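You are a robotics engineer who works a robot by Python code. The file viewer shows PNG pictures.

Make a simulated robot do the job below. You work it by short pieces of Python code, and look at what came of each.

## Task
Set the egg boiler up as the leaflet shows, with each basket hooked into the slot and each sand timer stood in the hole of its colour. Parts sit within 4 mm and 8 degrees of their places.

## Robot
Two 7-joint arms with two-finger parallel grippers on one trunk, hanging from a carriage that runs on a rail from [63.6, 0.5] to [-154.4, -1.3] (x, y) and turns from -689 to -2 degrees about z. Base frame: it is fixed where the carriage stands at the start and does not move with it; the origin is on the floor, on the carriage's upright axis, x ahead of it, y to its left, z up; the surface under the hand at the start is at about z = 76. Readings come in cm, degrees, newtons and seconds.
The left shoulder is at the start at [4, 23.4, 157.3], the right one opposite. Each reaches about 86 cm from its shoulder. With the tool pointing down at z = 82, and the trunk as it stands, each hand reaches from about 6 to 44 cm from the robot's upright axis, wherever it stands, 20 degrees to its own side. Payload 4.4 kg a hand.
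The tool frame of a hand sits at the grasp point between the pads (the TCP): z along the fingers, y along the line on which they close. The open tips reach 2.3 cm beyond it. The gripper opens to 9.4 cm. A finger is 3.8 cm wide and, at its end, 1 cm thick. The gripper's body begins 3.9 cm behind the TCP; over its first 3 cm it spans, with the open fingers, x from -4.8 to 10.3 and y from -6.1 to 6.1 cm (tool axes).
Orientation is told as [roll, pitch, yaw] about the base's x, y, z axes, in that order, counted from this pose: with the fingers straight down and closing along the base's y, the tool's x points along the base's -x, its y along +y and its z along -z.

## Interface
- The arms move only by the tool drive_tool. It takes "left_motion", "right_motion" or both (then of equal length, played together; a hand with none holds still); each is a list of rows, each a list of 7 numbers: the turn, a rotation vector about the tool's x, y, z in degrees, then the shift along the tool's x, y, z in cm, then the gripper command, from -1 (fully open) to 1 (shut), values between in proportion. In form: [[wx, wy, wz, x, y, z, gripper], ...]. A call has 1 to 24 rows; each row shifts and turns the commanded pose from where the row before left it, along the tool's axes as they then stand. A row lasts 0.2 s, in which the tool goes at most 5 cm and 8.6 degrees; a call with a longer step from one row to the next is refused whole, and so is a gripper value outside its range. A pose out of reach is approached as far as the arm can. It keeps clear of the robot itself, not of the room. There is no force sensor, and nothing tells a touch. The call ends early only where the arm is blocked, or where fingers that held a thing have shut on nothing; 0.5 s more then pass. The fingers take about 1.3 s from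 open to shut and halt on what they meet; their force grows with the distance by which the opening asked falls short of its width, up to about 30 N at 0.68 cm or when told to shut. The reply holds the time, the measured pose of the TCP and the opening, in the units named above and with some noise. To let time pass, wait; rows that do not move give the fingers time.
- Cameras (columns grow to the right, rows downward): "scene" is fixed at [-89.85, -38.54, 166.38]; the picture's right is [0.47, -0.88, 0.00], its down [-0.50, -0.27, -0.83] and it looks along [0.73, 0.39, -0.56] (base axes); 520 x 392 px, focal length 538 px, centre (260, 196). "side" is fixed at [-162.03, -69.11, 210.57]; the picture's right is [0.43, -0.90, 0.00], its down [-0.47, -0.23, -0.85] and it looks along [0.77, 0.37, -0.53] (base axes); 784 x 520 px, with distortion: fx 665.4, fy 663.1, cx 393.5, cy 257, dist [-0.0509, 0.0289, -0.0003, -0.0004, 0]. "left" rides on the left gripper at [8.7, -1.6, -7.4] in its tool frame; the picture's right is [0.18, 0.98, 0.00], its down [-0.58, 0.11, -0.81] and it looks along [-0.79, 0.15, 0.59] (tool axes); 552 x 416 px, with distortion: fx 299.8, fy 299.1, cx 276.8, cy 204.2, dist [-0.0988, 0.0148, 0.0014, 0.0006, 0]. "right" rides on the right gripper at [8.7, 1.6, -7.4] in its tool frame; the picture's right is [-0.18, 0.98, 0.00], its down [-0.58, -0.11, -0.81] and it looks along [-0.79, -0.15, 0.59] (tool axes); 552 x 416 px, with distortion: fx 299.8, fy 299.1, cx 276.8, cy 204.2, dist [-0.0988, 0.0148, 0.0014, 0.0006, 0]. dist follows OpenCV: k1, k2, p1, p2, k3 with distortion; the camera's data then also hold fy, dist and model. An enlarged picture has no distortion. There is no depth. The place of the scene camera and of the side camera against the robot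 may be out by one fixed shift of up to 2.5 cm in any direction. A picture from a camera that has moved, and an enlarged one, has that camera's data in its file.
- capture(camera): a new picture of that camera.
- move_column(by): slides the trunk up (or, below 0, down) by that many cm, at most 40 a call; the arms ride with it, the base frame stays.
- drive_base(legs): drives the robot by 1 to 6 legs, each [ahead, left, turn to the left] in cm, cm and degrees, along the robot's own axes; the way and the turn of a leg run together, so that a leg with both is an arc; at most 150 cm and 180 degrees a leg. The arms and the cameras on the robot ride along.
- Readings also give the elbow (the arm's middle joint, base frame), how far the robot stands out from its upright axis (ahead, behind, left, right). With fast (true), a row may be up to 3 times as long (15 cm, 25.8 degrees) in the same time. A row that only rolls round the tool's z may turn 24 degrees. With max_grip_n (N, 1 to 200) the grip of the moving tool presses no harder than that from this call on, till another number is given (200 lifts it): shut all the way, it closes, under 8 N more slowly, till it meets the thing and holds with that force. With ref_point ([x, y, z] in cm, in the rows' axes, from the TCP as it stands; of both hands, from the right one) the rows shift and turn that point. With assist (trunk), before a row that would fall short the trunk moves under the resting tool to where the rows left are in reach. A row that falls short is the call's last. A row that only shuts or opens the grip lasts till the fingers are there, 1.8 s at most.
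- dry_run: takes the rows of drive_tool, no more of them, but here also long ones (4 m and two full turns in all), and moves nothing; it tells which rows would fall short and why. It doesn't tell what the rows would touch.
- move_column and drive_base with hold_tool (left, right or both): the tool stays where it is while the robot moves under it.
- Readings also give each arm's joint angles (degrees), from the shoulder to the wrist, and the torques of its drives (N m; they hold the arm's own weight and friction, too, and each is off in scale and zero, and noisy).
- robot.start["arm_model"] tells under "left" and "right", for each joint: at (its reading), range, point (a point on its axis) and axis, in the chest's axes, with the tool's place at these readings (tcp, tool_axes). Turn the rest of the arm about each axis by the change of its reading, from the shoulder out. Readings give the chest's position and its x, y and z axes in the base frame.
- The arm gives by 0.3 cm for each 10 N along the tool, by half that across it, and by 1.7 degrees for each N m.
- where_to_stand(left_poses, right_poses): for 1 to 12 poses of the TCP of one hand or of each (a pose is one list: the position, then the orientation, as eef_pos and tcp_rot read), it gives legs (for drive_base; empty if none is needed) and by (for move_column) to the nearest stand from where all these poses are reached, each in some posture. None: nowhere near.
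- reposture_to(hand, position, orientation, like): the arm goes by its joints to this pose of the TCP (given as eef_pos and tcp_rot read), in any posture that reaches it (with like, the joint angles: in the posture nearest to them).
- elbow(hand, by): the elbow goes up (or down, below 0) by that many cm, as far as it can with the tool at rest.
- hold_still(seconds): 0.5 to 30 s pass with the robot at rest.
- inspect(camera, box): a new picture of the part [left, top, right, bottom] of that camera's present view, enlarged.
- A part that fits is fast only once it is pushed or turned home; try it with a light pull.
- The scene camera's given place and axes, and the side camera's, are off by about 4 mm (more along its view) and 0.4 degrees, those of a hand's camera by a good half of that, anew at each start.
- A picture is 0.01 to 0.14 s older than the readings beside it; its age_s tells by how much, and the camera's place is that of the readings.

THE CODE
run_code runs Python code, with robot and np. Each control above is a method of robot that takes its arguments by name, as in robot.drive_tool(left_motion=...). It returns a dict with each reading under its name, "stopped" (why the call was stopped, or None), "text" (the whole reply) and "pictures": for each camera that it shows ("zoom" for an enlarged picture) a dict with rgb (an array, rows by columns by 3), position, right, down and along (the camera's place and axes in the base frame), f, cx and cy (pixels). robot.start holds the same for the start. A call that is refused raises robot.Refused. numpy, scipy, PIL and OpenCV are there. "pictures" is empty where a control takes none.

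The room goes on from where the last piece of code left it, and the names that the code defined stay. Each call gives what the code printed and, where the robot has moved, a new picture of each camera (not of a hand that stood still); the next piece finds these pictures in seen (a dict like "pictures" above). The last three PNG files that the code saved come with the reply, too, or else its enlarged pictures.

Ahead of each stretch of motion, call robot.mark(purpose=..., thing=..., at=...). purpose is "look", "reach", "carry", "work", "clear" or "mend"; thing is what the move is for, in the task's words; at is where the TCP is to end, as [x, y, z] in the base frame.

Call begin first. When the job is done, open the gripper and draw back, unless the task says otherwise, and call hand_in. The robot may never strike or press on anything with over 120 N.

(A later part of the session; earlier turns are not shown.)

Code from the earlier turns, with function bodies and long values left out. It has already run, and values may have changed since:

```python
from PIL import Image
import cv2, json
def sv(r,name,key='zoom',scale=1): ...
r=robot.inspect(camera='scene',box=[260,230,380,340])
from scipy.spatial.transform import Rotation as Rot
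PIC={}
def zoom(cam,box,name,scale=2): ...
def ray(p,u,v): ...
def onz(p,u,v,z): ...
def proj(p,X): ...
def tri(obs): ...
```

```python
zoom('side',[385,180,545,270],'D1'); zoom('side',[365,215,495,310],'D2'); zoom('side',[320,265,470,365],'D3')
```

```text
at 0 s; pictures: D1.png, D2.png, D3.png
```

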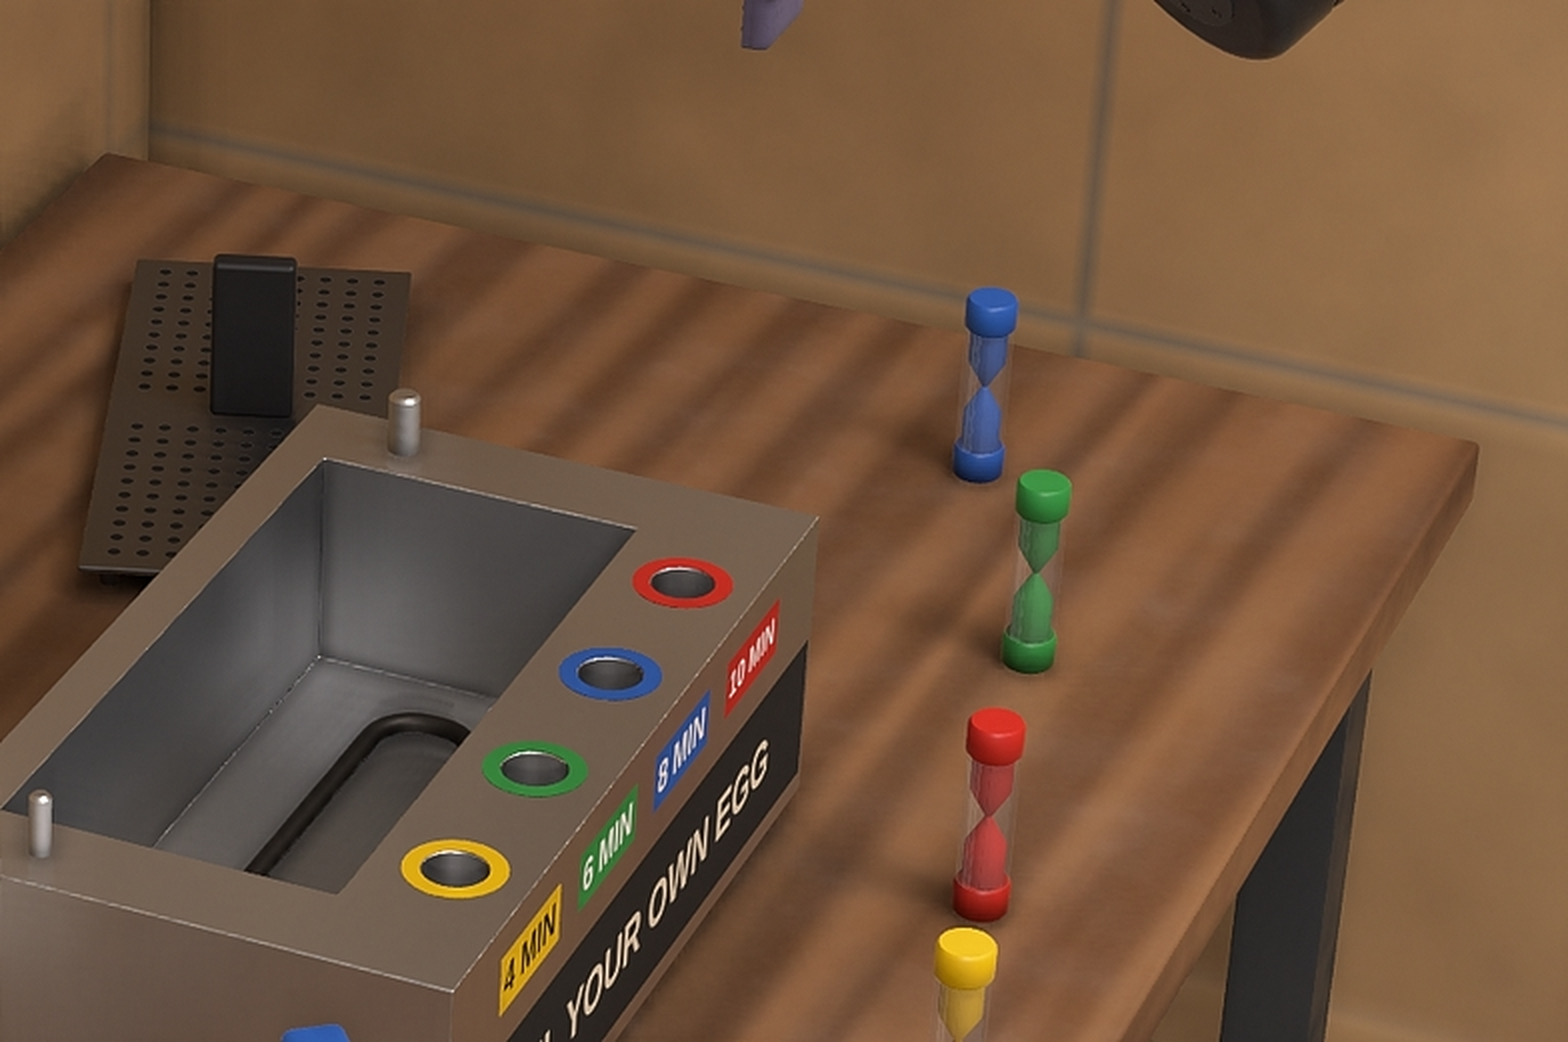

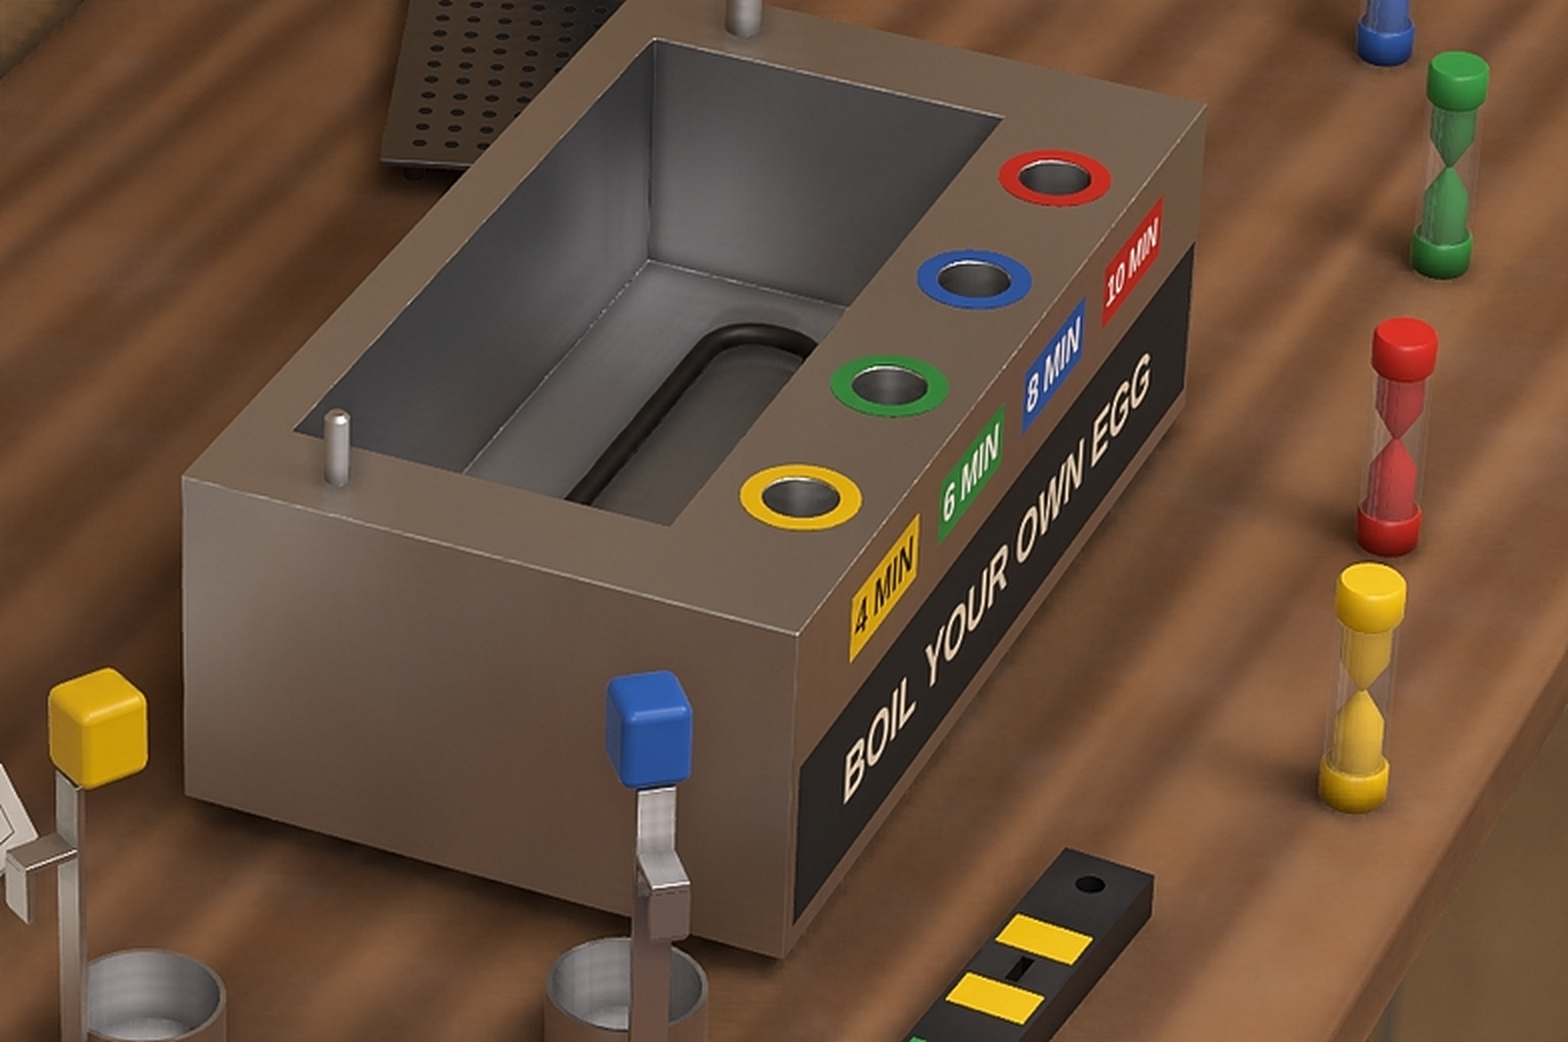

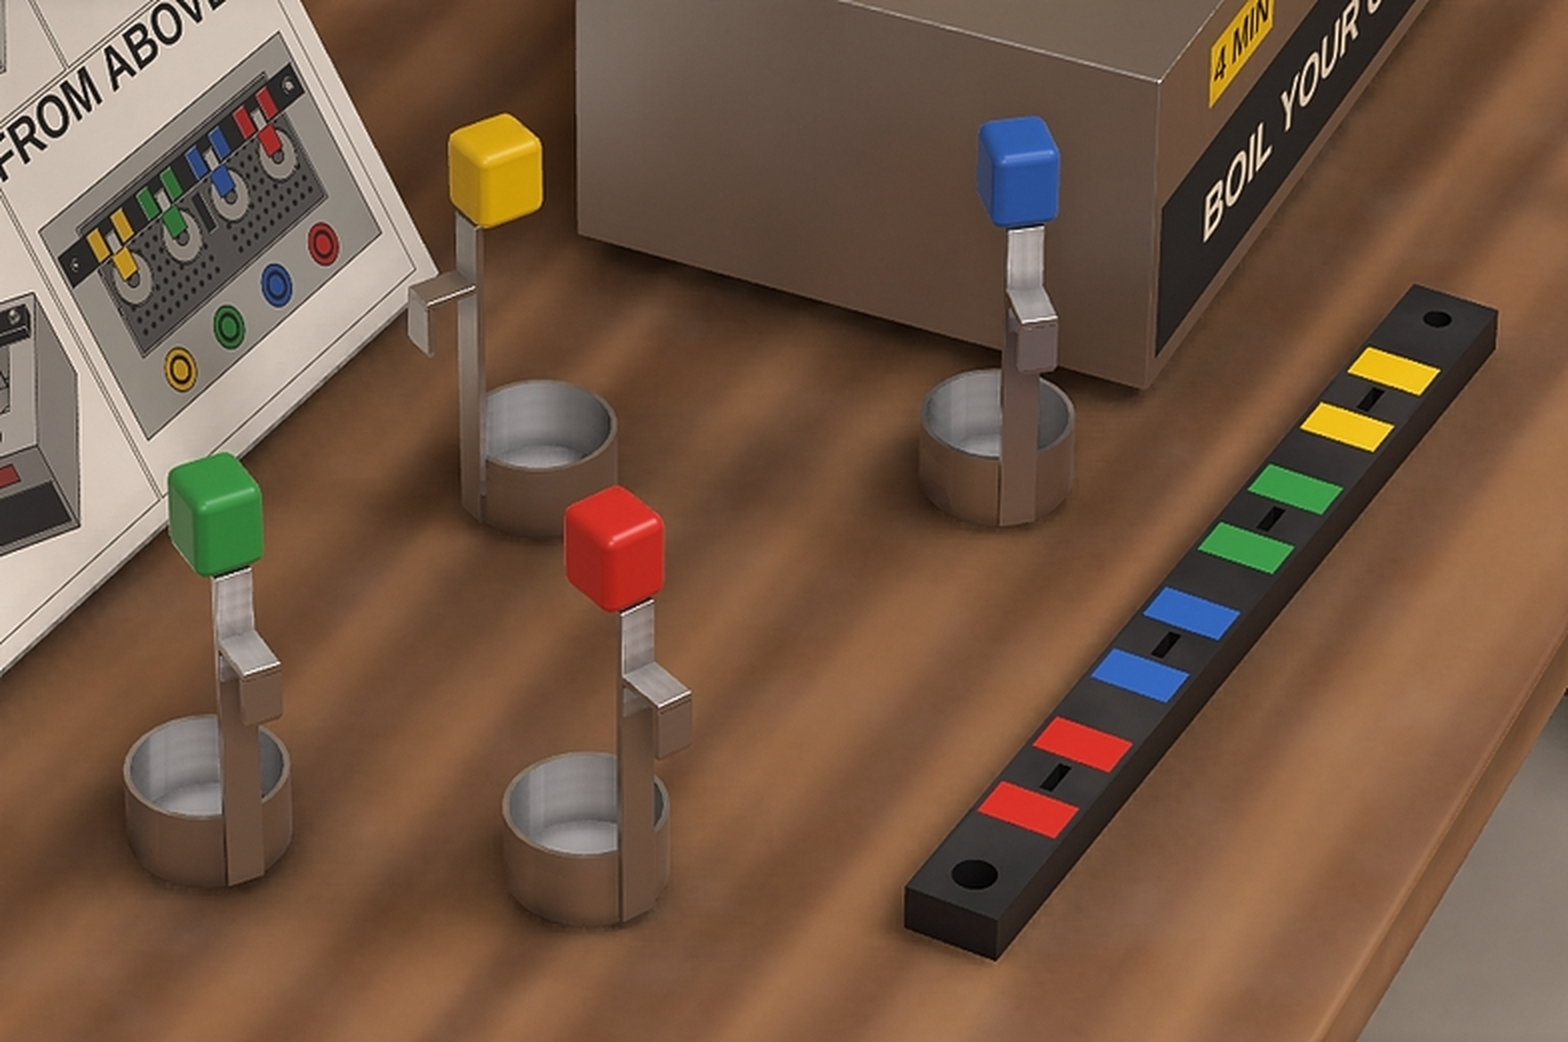

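```python
from scipy.optimize import least_squares
CAM={'S':'scene','D':'side','L':'left','R':'right'}
OBS={
'B_pp':[('L0',501,343),('S1',467,416),('D1',317,405)],
'B_pm':[('R0a',444,145),('S2',269,328),('D1',819,517),('D2',1206,104)],
'B_mp':[('S3',106,264),('D2',183,476)],
'B_mm':[('S3',761,459),('D2',798,634),('D1',454,991)],
'I_pp':[('L0',395,209),('S1',473,506),('D1',325,459),('D2',655,39)],
'I_pm':[('S1',1003,634),('S2',62,336),('D1',636,529),('D2',1003,118)],
'I_mp':[('S3',228,216),('D2',293,431)],
'I_mm':[('S3',622,331),('D2',669,525),('D1',339,893)],
'H_r':[('S2',117,400),('D1',682,582),('D2',1055,178)],
'H_b':[('S3',948,68),('D1',610,673),('D2',974,279)],
'H_g':[('S3',860,181),('D1',535,768),('D2',890,385)],
'H_y':[('S3',765,302),('D1',455,868),('D2',801,496)],
'P_p':[('L0',294,296),('S1',613,400),('D1',405,395)],
'P_m':[('S3',269,202),('D2',337,413),('D1',41,794)],
'Tg':[('R0a',505,510),('S2',507,297),('D1',1044,482)],
'Tb':[('R0a',747,721),('L0',320,735),('S2',436,99),('D1',992,299)],
'Tr':[('S2',472,568),('D1',997,722),('D2',1405,333)],
'Wg':[('R0a',517,448),('L0',57,450),('S2',493,396),('D1',1036,571)],
'Wb':[('R0a',748,664),('L0',349,685),('S2',424,192),('D1',985,386)],
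'Y_mm':[('L0',635,351),('R0b',346,123)],
'Y_mp':[('L0',896,306),('S1',71,680),('D1',80,567),('D2',381,159)],
'Y_pp':[('L0',1032,726),('R0b',776,568),('S1',190,201),('D1',138,260)],
'Y_pm':[('L0',855,747),('S1',617,229),('D1',411,273)],
'K_pm':[('R0a',503,781),('S2',946,267),('D1',1478,443),('L0',145,729)],
'K_pp':[('R0b',820,709),('S1',150,44),('D1',106,153)],
}
LEVEL=[['B_pp','B_pm','B_mp','B_mm','I_pp','I_pm','I_mp','I_mm','H_r','H_b','H_g','H_y'],['P_p','P_m'],['Tg','Tb','Tr'],['Wg','Wb'],['Y_mm','Y_mp','Y_pp','Y_pm'],['K_pm','K_pp']]
COR={c:np.zeros(6) for c in 'SDLR'}; SHIFT=np.zeros(3)
def cpic(name,cor=None,shift=None):
    p=PIC[name]; c=name[0]; cor=COR if cor is None else cor; shift=SHIFT if shift is None else shift
    A=np.stack([p['right'],p['down'],p['along']],1)
    q=dict(p); q['position']=p['position']+A@cor[c][:3]+(shift if c in 'SD' else 0)
    A2=A@Rot.from_rotvec(np.radians(cor[c][3:])).as_matrix()
    q['right'],q['down'],q['along']=A2.T; return q
def pj(q,X):
    X=np.asarray(X)-q['position']; z=X@q['along']
    return np.stack([q['cx']+q['f']*(X@q['right'])/z,q['cy']+q['f']*(X@q['down'])/z],-1)
PT={}
def BA(extra=None,verbose=True):
    global SHIFT
    names=list(OBS)
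    x0=np.concatenate([COR[c] for c in 'SDLR']+[SHIFT]+[PT[n] if n in PT else (tri([(PIC[a],u,v) for a,u,v in OBS[n]])[0] if len({a[0] if a[0] in 'LR' else 'S' for a,u,v in OBS[n]})>1 else onz(PIC[OBS[n][0][0]],*OBS[n][0][1:],85)) for n in names])
    def unpack(x):
        return {c:x[6*i:6*i+6] for i,c in enumerate('SDLR')},x[24:27],{n:x[27+3*i:30+3*i] for i,n in enumerate(names)}
    def res(x,rep=False):
        cor,sh,P=unpack(x); r=[]; cp={}
        for n in names:
            for a,u,v in OBS[n]:
                if a not in cp: cp[a]=cpic(a,cor,sh)
                q=cp[a]; e=pj(q,P[n])-[u,v]
                s=np.hypot(1.5,q['f']*0.0012) if a[0] in 'LR' else 1.5
                r+=list(e/s)
                if rep and np.abs(e/s).max()>1.8: print('  res',n,a,e)
        for g in LEVEL:
            z=np.array([P[n][2] for n in g if n in P]); r+=list((z-z.mean())/0.02)
        for c in 'SD': r+=list(cor[c]/np.array([.3,.3,.6,.3,.3,.3]))
        for c in 'LR': r+=list(cor[c]/np.array([.15,.15,.25,.18,.18,.18]))
        r+=list(sh/1.3)
        if extra: r+=list(extra(P))
        return np.array(r)
    s=least_squares(res,x0,loss='soft_l1',f_scale=2)
    cor,sh,P=unpack(s.x); COR.update(cor); SHIFT=sh; PT.update(P)
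    sd=np.sqrt(np.diag(np.linalg.pinv(s.jac.T@s.jac)))
    res(s.x,True)
    print('cost',s.cost,'shift',sh); [print(c,cor[c]) for c in cor]
    if verbose:
        for i,n in enumerate(names): print(n,P[n],sd[27+3*i:30+3*i])
BA()
```

```text
cost 15.277278436343845 shift [-0.84  0.29 -0.73]
S [-0.13  0.05  0.09  0.14  0.   -0.35]
D [ 0.09 -0.01 -0.09 -0.18  0.02 -0.35]
L [-0.05 -0.05 -0.07  0.16  0.15  0.29]
R [ 0.06  0.05  0.03 -0.08 -0.14  0.09]
B_pp [46.07 20.56 88.64] [0.21 0.15 0.26]
B_pm [46.24 -0.36 88.63] [0.21 0.19 0.26]
B_mp [ 9.26 20.22 88.63] [0.21 0.18 0.26]
B_mm [ 9.47 -0.71 88.63] [0.21 0.21 0.26]
I_pp [42.16 18.57 88.62] [0.19 0.15 0.26]
I_pm [42.3   5.58 88.63] [0.21 0.17 0.26]
I_mp [13.25 18.31 88.63] [0.2  0.18 0.26]
I_mm [13.4   5.32 88.63] [0.2  0.19 0.26]
H_r [39.18  2.47 88.63] [0.2  0.18 0.26]
H_b [31.71  2.42 88.63] [0.19 0.18 0.26]
H_g [24.23  2.34 88.63] [0.19 0.19 0.26]
H_y [16.76  2.29 88.63] [0.19 0.19 0.26]
P_p [44.09 16.07 91.08] [0.2  0.15 0.25]
P_m [11.21 15.79 91.08] [0.21 0.18 0.25]
Tg [60.9 -4.9 84. ] [0.27 0.21 0.28]
Tb [75.27  2.24 84.  ] [0.34 0.2  0.28]
Tr [42.19 -9.31 84.  ] [0.23 0.22 0.28]
Wg [60.9  -4.96 79.9 ] [0.27 0.21 0.29]
Wb [75.36  2.19 79.9 ] [0.34 0.2  0.29]
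Y_mm [53.01 20.72 76.96] [0.24 0.15 0.31]
Y_mp [48.77 32.28 76.97] [0.24 0.16 0.31]
Y_pp [75.2  42.06 76.97] [0.36 0.21 0.31]
Y_pm [79.49 30.53 76.96] [0.39 0.18 0.31]
K_pm [ 87.64 -16.39  75.58] [0.42 0.27 0.32]
K_pp [87.06 49.31 75.58] [0.44 0.28 0.32]
at 0 s; pictures: none, as the robot has not moved
```

```python
zoom('scene',[165,262,260,334],'S4',3); zoom('scene',[212,208,312,276],'S5',3); zoom('scene',[265,232,375,340],'S6',3)
ZT=75.6
q=cpic('D3')
for n,uv in dict(hr=(975,874),sr=(1057,777),sb=(1167,644),sg=(1271,519),sy=(1371,399),hy=(1437,319),c1=(905,888),c2=(997,921),c3=(1497,311),c4=(1415,285)).items(): print(n,onz(q,*uv,ZT+1.5))
print(onz(q,997,961,ZT),onz(q,905,926,ZT))
q=cpic('D2'); print('floor',[onz(q,650,260,z) for z in (79,79.5,80)], 'Ty',onz(q,1371,581,84.0))
print('wall corner',tri([(cpic('S1'),217,40),(cpic('R0b'),760,740)]))
```

```text
hr [-16.29  -6.05  77.1 ]
sr [-11.03  -6.42  77.1 ]
sb [-3.52 -6.87 77.1 ]
sg [ 3.91 -7.35 77.1 ]
sy [11.42 -7.83 77.1 ]
hy [16.64 -8.14 77.1 ]
c1 [-17.79  -4.44  77.1 ]
c2 [-17.96  -7.52  77.1 ]
c3 [17.96 -9.78 77.1 ]
c4 [18.17 -6.76 77.1 ]
[-17.99  -7.57  75.6 ] [-17.74  -4.45  75.6 ]
floor [array([43.29, 18.97, 79.  ]), array([42.51, 18.64, 79.5 ]), array([41.72, 18.3 , 80.  ])] Ty [ 27.01 -13.36  84.  ]
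wall corner (array([91.15, 48.8 , 74.02]), [0.24, 0.24])
at 0 s; pictures: S4.png, S5.png, S6.png
```

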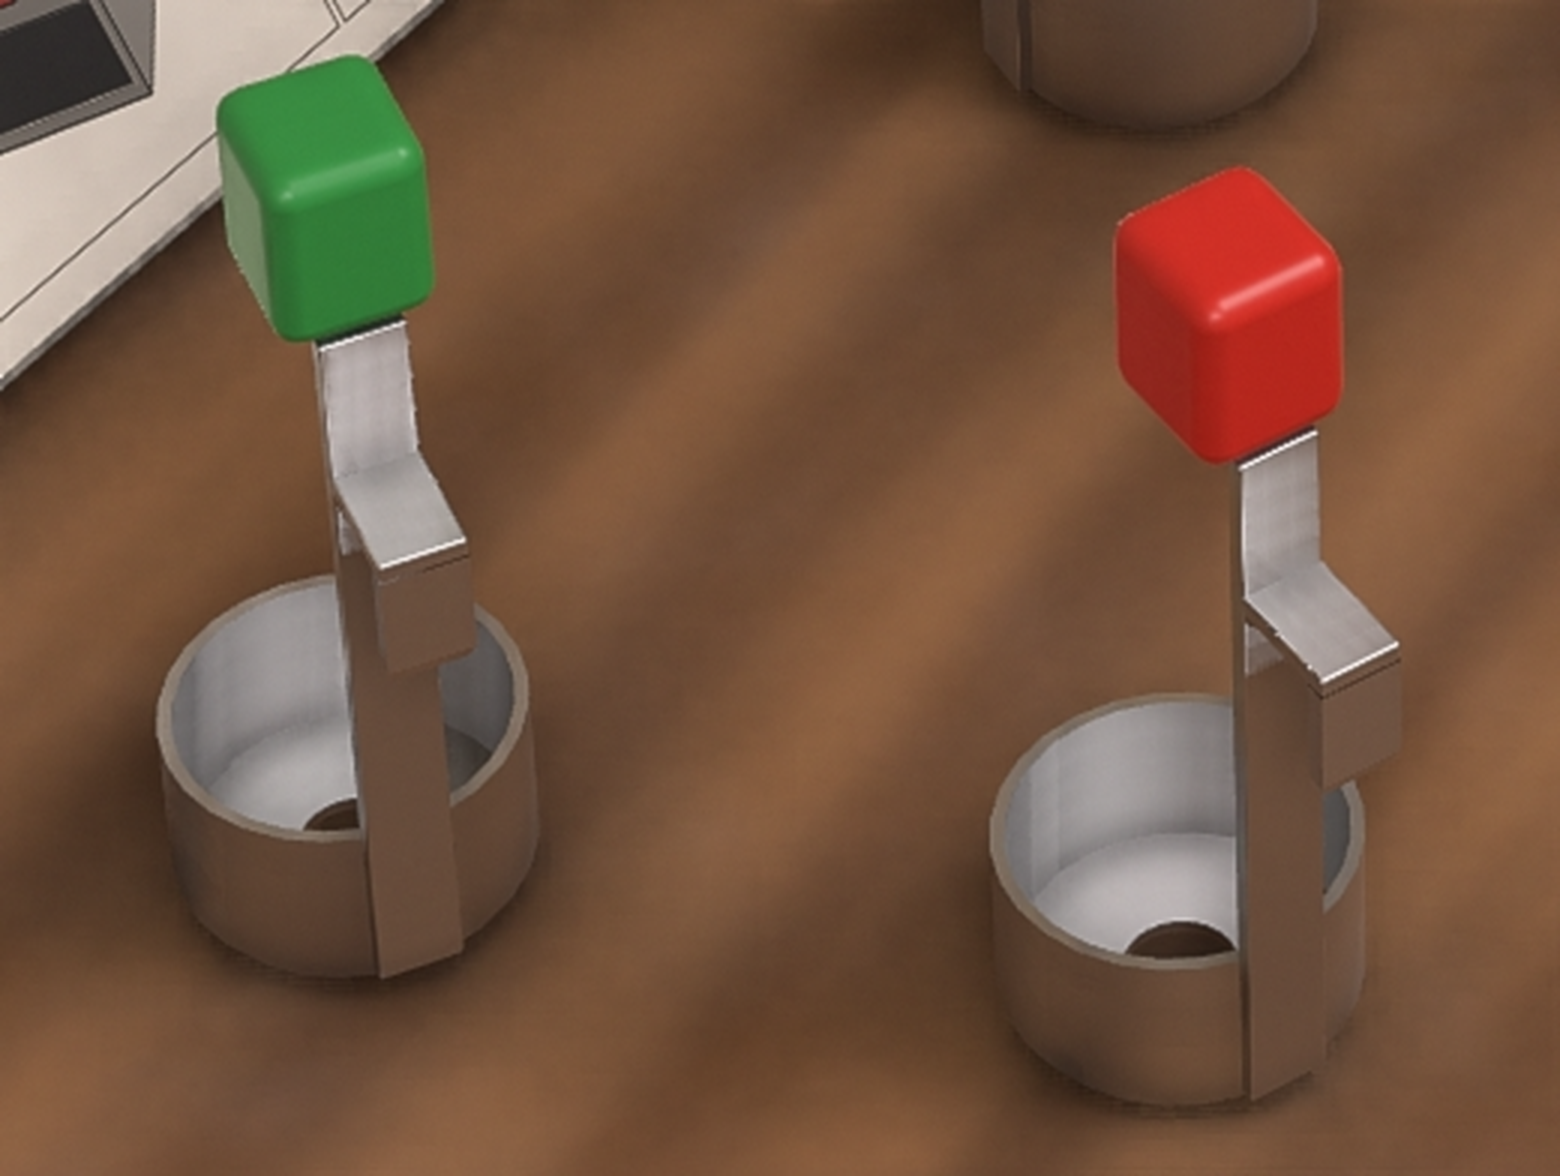

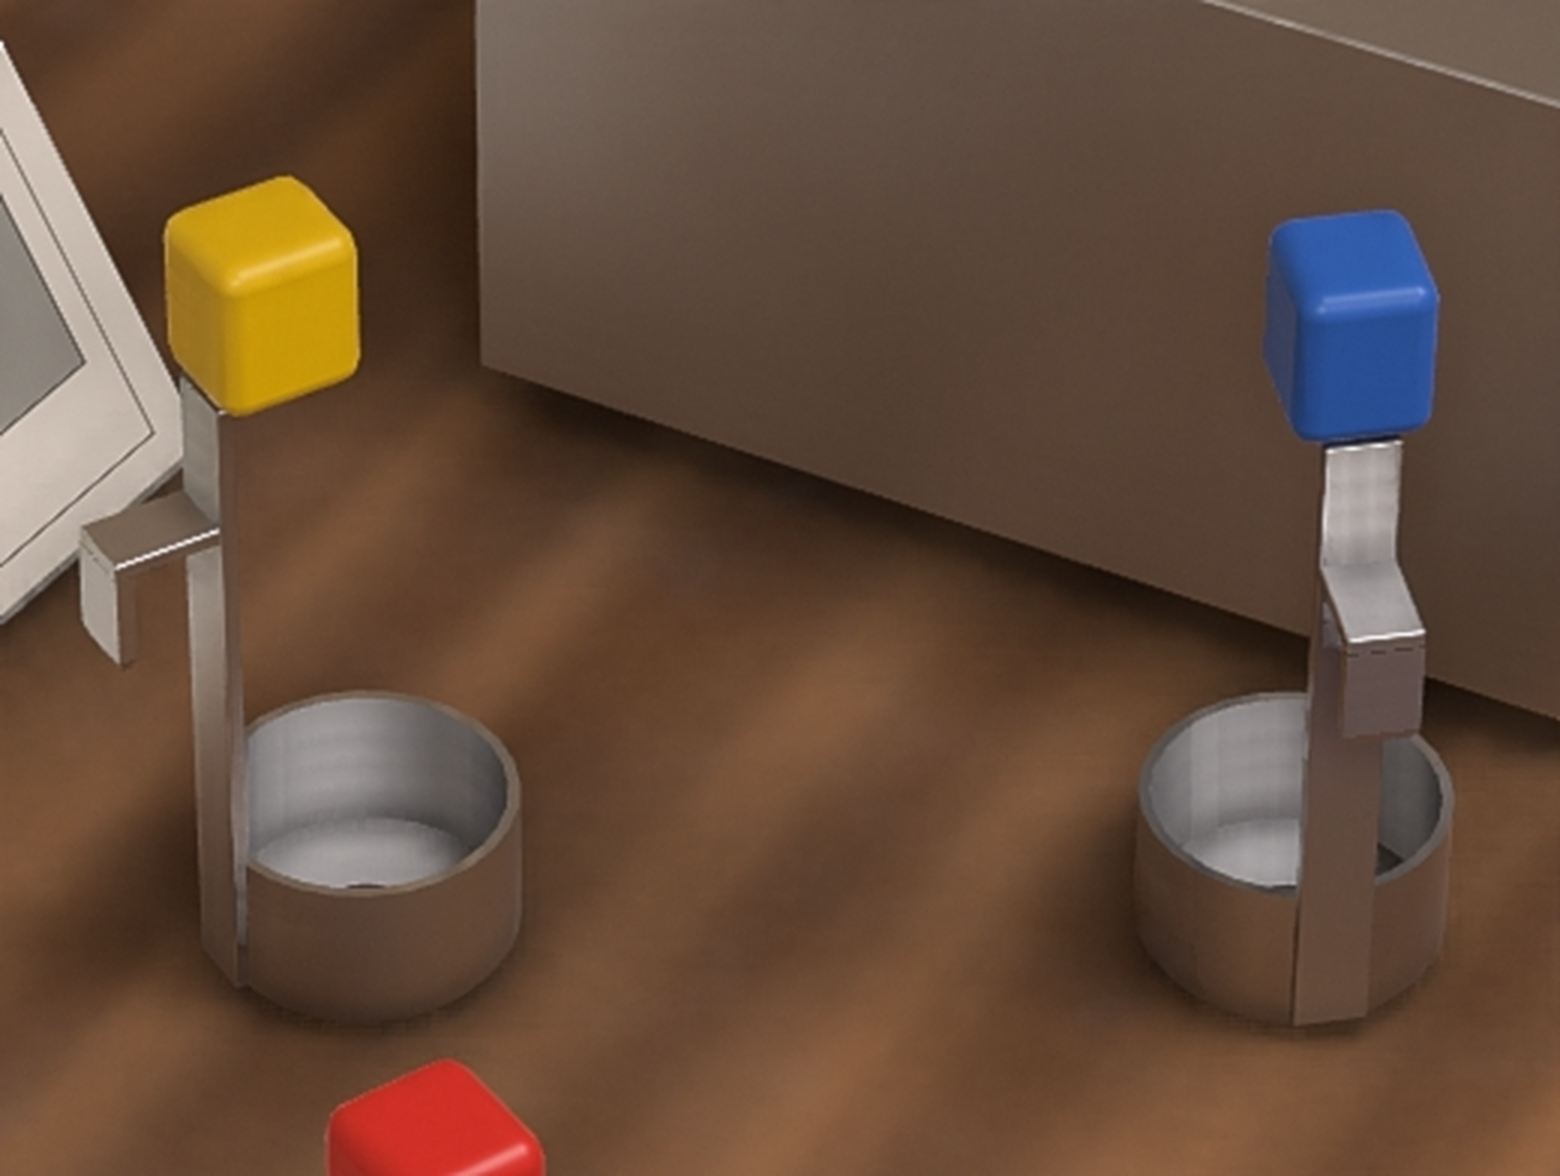

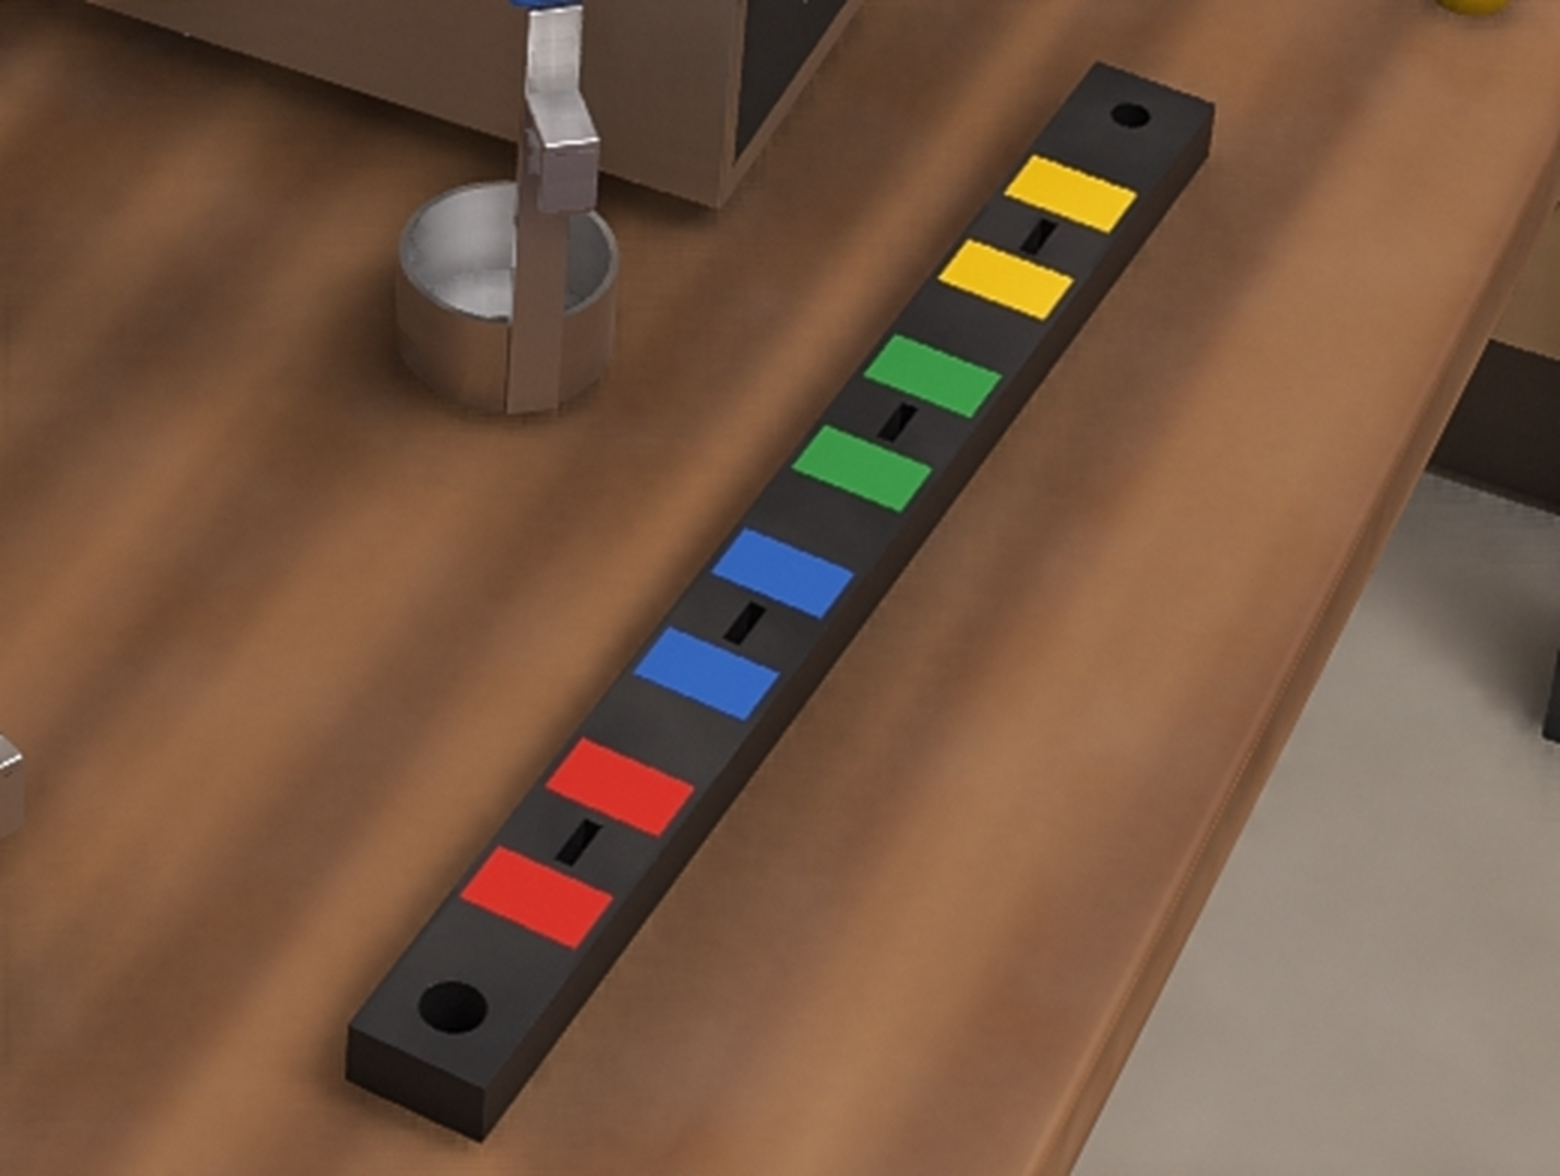

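```python
BO={'g':[('S4',dict(sl=(322,348),sr=(404,322),rl=(335,478),rr=(419,453),ol=(381,569),o_r=(466,541),tl=(390,675),tr=(474,647),bl=(382,977),br=(463,948))),
 ('D3',dict(sl=(216,577),sr=(251,569),ol=(243,677),o_r=(281,666),tl=(246,727),tr=(282,716),bl=(228,886),br=(263,876)))],
'r':[('S4',dict(sl=(1241,466),sr=(1316,431),rl=(1245,597),rr=(1320,561),ol=(1322,684),o_r=(1398,644),tl=(1324,790),tr=(1400,749),bl=(1251,1101))),
 ('D3',dict(sl=(622,613),sr=(654,600),ol=(659,707),o_r=(691,692),tl=(660,758),tr=(691,742),bl=(624,922),br=(655,907)))],
'y':[('S5',dict(sl=(182,378),sr=(218,412),rl=(184,492),rr=(219,530),ol=(80,531),o_r=(116,569),tl=(83,626),tr=(120,666),bl=(202,945),br=(237,986))),
 ('D3',dict(ol=(409,287),o_r=(427,305),tl=(410,336),tr=(428,356),rr=(475,288),bl=(462,505),br=(479,523)))],
'b':[('S5',dict(sl=(1326,449),sr=(1401,442),rl=(1322,567),rr=(1397,560),ol=(1348,640),o_r=(1424,632),tl=(1344,739),tr=(1420,731),bl=(1295,1025),br=(1366,1016))),
 ('D3',dict(sl=(1009,230),sr=(1044,226),ol=(1021,323),o_r=(1057,319),tl=(1020,372),tr=(1056,368),bl=(1000,527),br=(1035,522)))]}
def bpts(d):
    w,hs,hh,hl,ht=d; w=w/2
    return dict(sl=(0,-w,hs),sr=(0,w,hs),rl=(0,-w,hh),rr=(0,w,hh),ol=(hl,-w,hh),o_r=(hl,w,hh),tl=(hl,-w,ht),tr=(hl,w,ht),bl=(0,-w,0),br=(0,w,0))
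def Rz(a): return Rot.from_euler('z',a,degrees=True).as_matrix()
def fitbaskets():
    def res(x):
        P=bpts(x[:5]); r=[]
        for i,c in enumerate('gryb'):
            o=np.array([x[5+3*i],x[6+3*i],ZT]);R=Rz(x[7+3*i])
            for a,D in BO[c]:
                q=cpic(a)
                for k,uv in D.items(): r+=list(pj(q,o+R@P[k])-uv)
        return r
    s=least_squares(res,[1.2,12,10,2.2,8,-28,15,228,-24,3,235,-5,20,150,0,2,215])
    print(s.x[:5],np.std(s.fun)); 
    return s.x[:5],{c:s.x[5+3*i:8+3*i] for i,c in enumerate('gryb')}
BD,BK=fitbaskets(); print(BK)
# knob fit by silhouettes
def cmask(rgb,c):
    h=cv2.cvtColor(rgb,cv2.COLOR_RGB2HSV).astype(int);H,S,V=h[...,0],h[...,1],h[...,2]
    if c=='r': return ((H<5)|(H>172))&(S>150)&(V>50)
    if c=='g': return (H>40)&(H<85)&(S>70)&(V>30)
    if c=='b': return (H>100)&(H<120)&(S>110)&(V>40)
    if c=='y': return (H>18)&(H<35)&(S>150)&(V>70)
def blob(name,c,uv):
    m=cmask(PIC[name]['rgb'],c).astype(np.uint8); m=cv2.morphologyEx(m,cv2.MORPH_OPEN,np.ones((3,3)))
    cs,_=cv2.findContours(m,cv2.RETR_EXTERNAL,cv2.CHAIN_APPROX_NONE)
    cs=[k for k in cs if cv2.contourArea(k)>100]
    k=max(cs,key=lambda k:cv2.pointPolygonTest(k,(float(uv[0]),float(uv[1])),True)); return k[:,0]+.5
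ANG=np.radians(np.arange(0,360,5)); DIRS=np.stack([np.cos(ANG),np.sin(ANG)],1)
SG=np.array([[a,b,c] for a in(-1,1) for b in(-1,1) for c in(-1,1)])
def boxsupport(q,cen,R,half,rad):
    P=cen+(SG*(np.array(half)-rad))@R.T
    n=np.random.RandomState(0).normal(size=(1500,3)); n/=np.linalg.norm(n,axis=1)[:,None]
    X=(P[:,None]+rad*n[None]).reshape(-1,3)
    return (pj(q,X)@DIRS.T).max(0)
KO={'g':[('S4',(320,200)),('D3',(215,515))],'r':[('S4',(1230,320)),('D3',(615,550))],'y':[('S5',(265,300)),('D3',(495,170))],'b':[('S5',(1350,330)),('D3',(1020,170))]}
KS={c:[(a,(blob(a,c,uv)@DIRS.T).max(0)+.5) for a,uv in KO[c]] for c in KO}
def res(x):
    r=[]
    for c in KS:
        R=Rz(BK[c][2]); o=np.array([*BK[c][:2],ZT])
        for a,sup in KS[c]: r+=list(boxsupport(cpic(a),o+R@[x[0],0,x[1]],R,x[2:5],x[5])-sup)
    return r
s=least_squares(res,[-1.4,14,1.2,1,1.3,.3]);print(s.x,np.std(s.fun)); KD=s.x
for c in BK: print(c,np.array([*BK[c][:2],ZT])+Rz(BK[c][2])@[KD[0],0,KD[1]])
```

```text
[ 1.15 11.56  9.28  1.81  7.39] 1.3538678577877894
{'g': array([-24.65,  14.21, 233.95]), 'r': array([-20.84,   2.89, 243.44]), 'y': array([ -5.44,  16.7 , 150.  ]), 'b': array([  1.9 ,   0.58, 218.56])}
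[-1.14 12.98  1.2   1.06  1.39  0.36] 2.133331100135149
g [-23.97  15.14  88.58]
r [-20.33   3.91  88.58]
y [-4.45 16.13 88.58]
b [ 2.79  1.3  88.58]
at 0 s; pictures: none, as the robot has not moved
```

```python
zoom('scene',[0,100,260,392],'S7',2); zoom('side',[200,0,620,300],'D4',2); zoom('scene',[190,0,400,100],'S8',3)
print(robot.dry_run(left_motion=[[0,0,-20,-20,-7,15,0]])['text'])
print(robot.where_to_stand(left_poses=[[64,31.4,83,0,0,20],[27.8,12,86,0,0,0],[27.8,12,101,0,0,0]])['text'])
```

```text
every row is in reach
legs: [[29.18, 0.24, 0.0]]
by: -10.0
at 0 s; pictures: scene, side, S7.png, D4.png, S8.png
```

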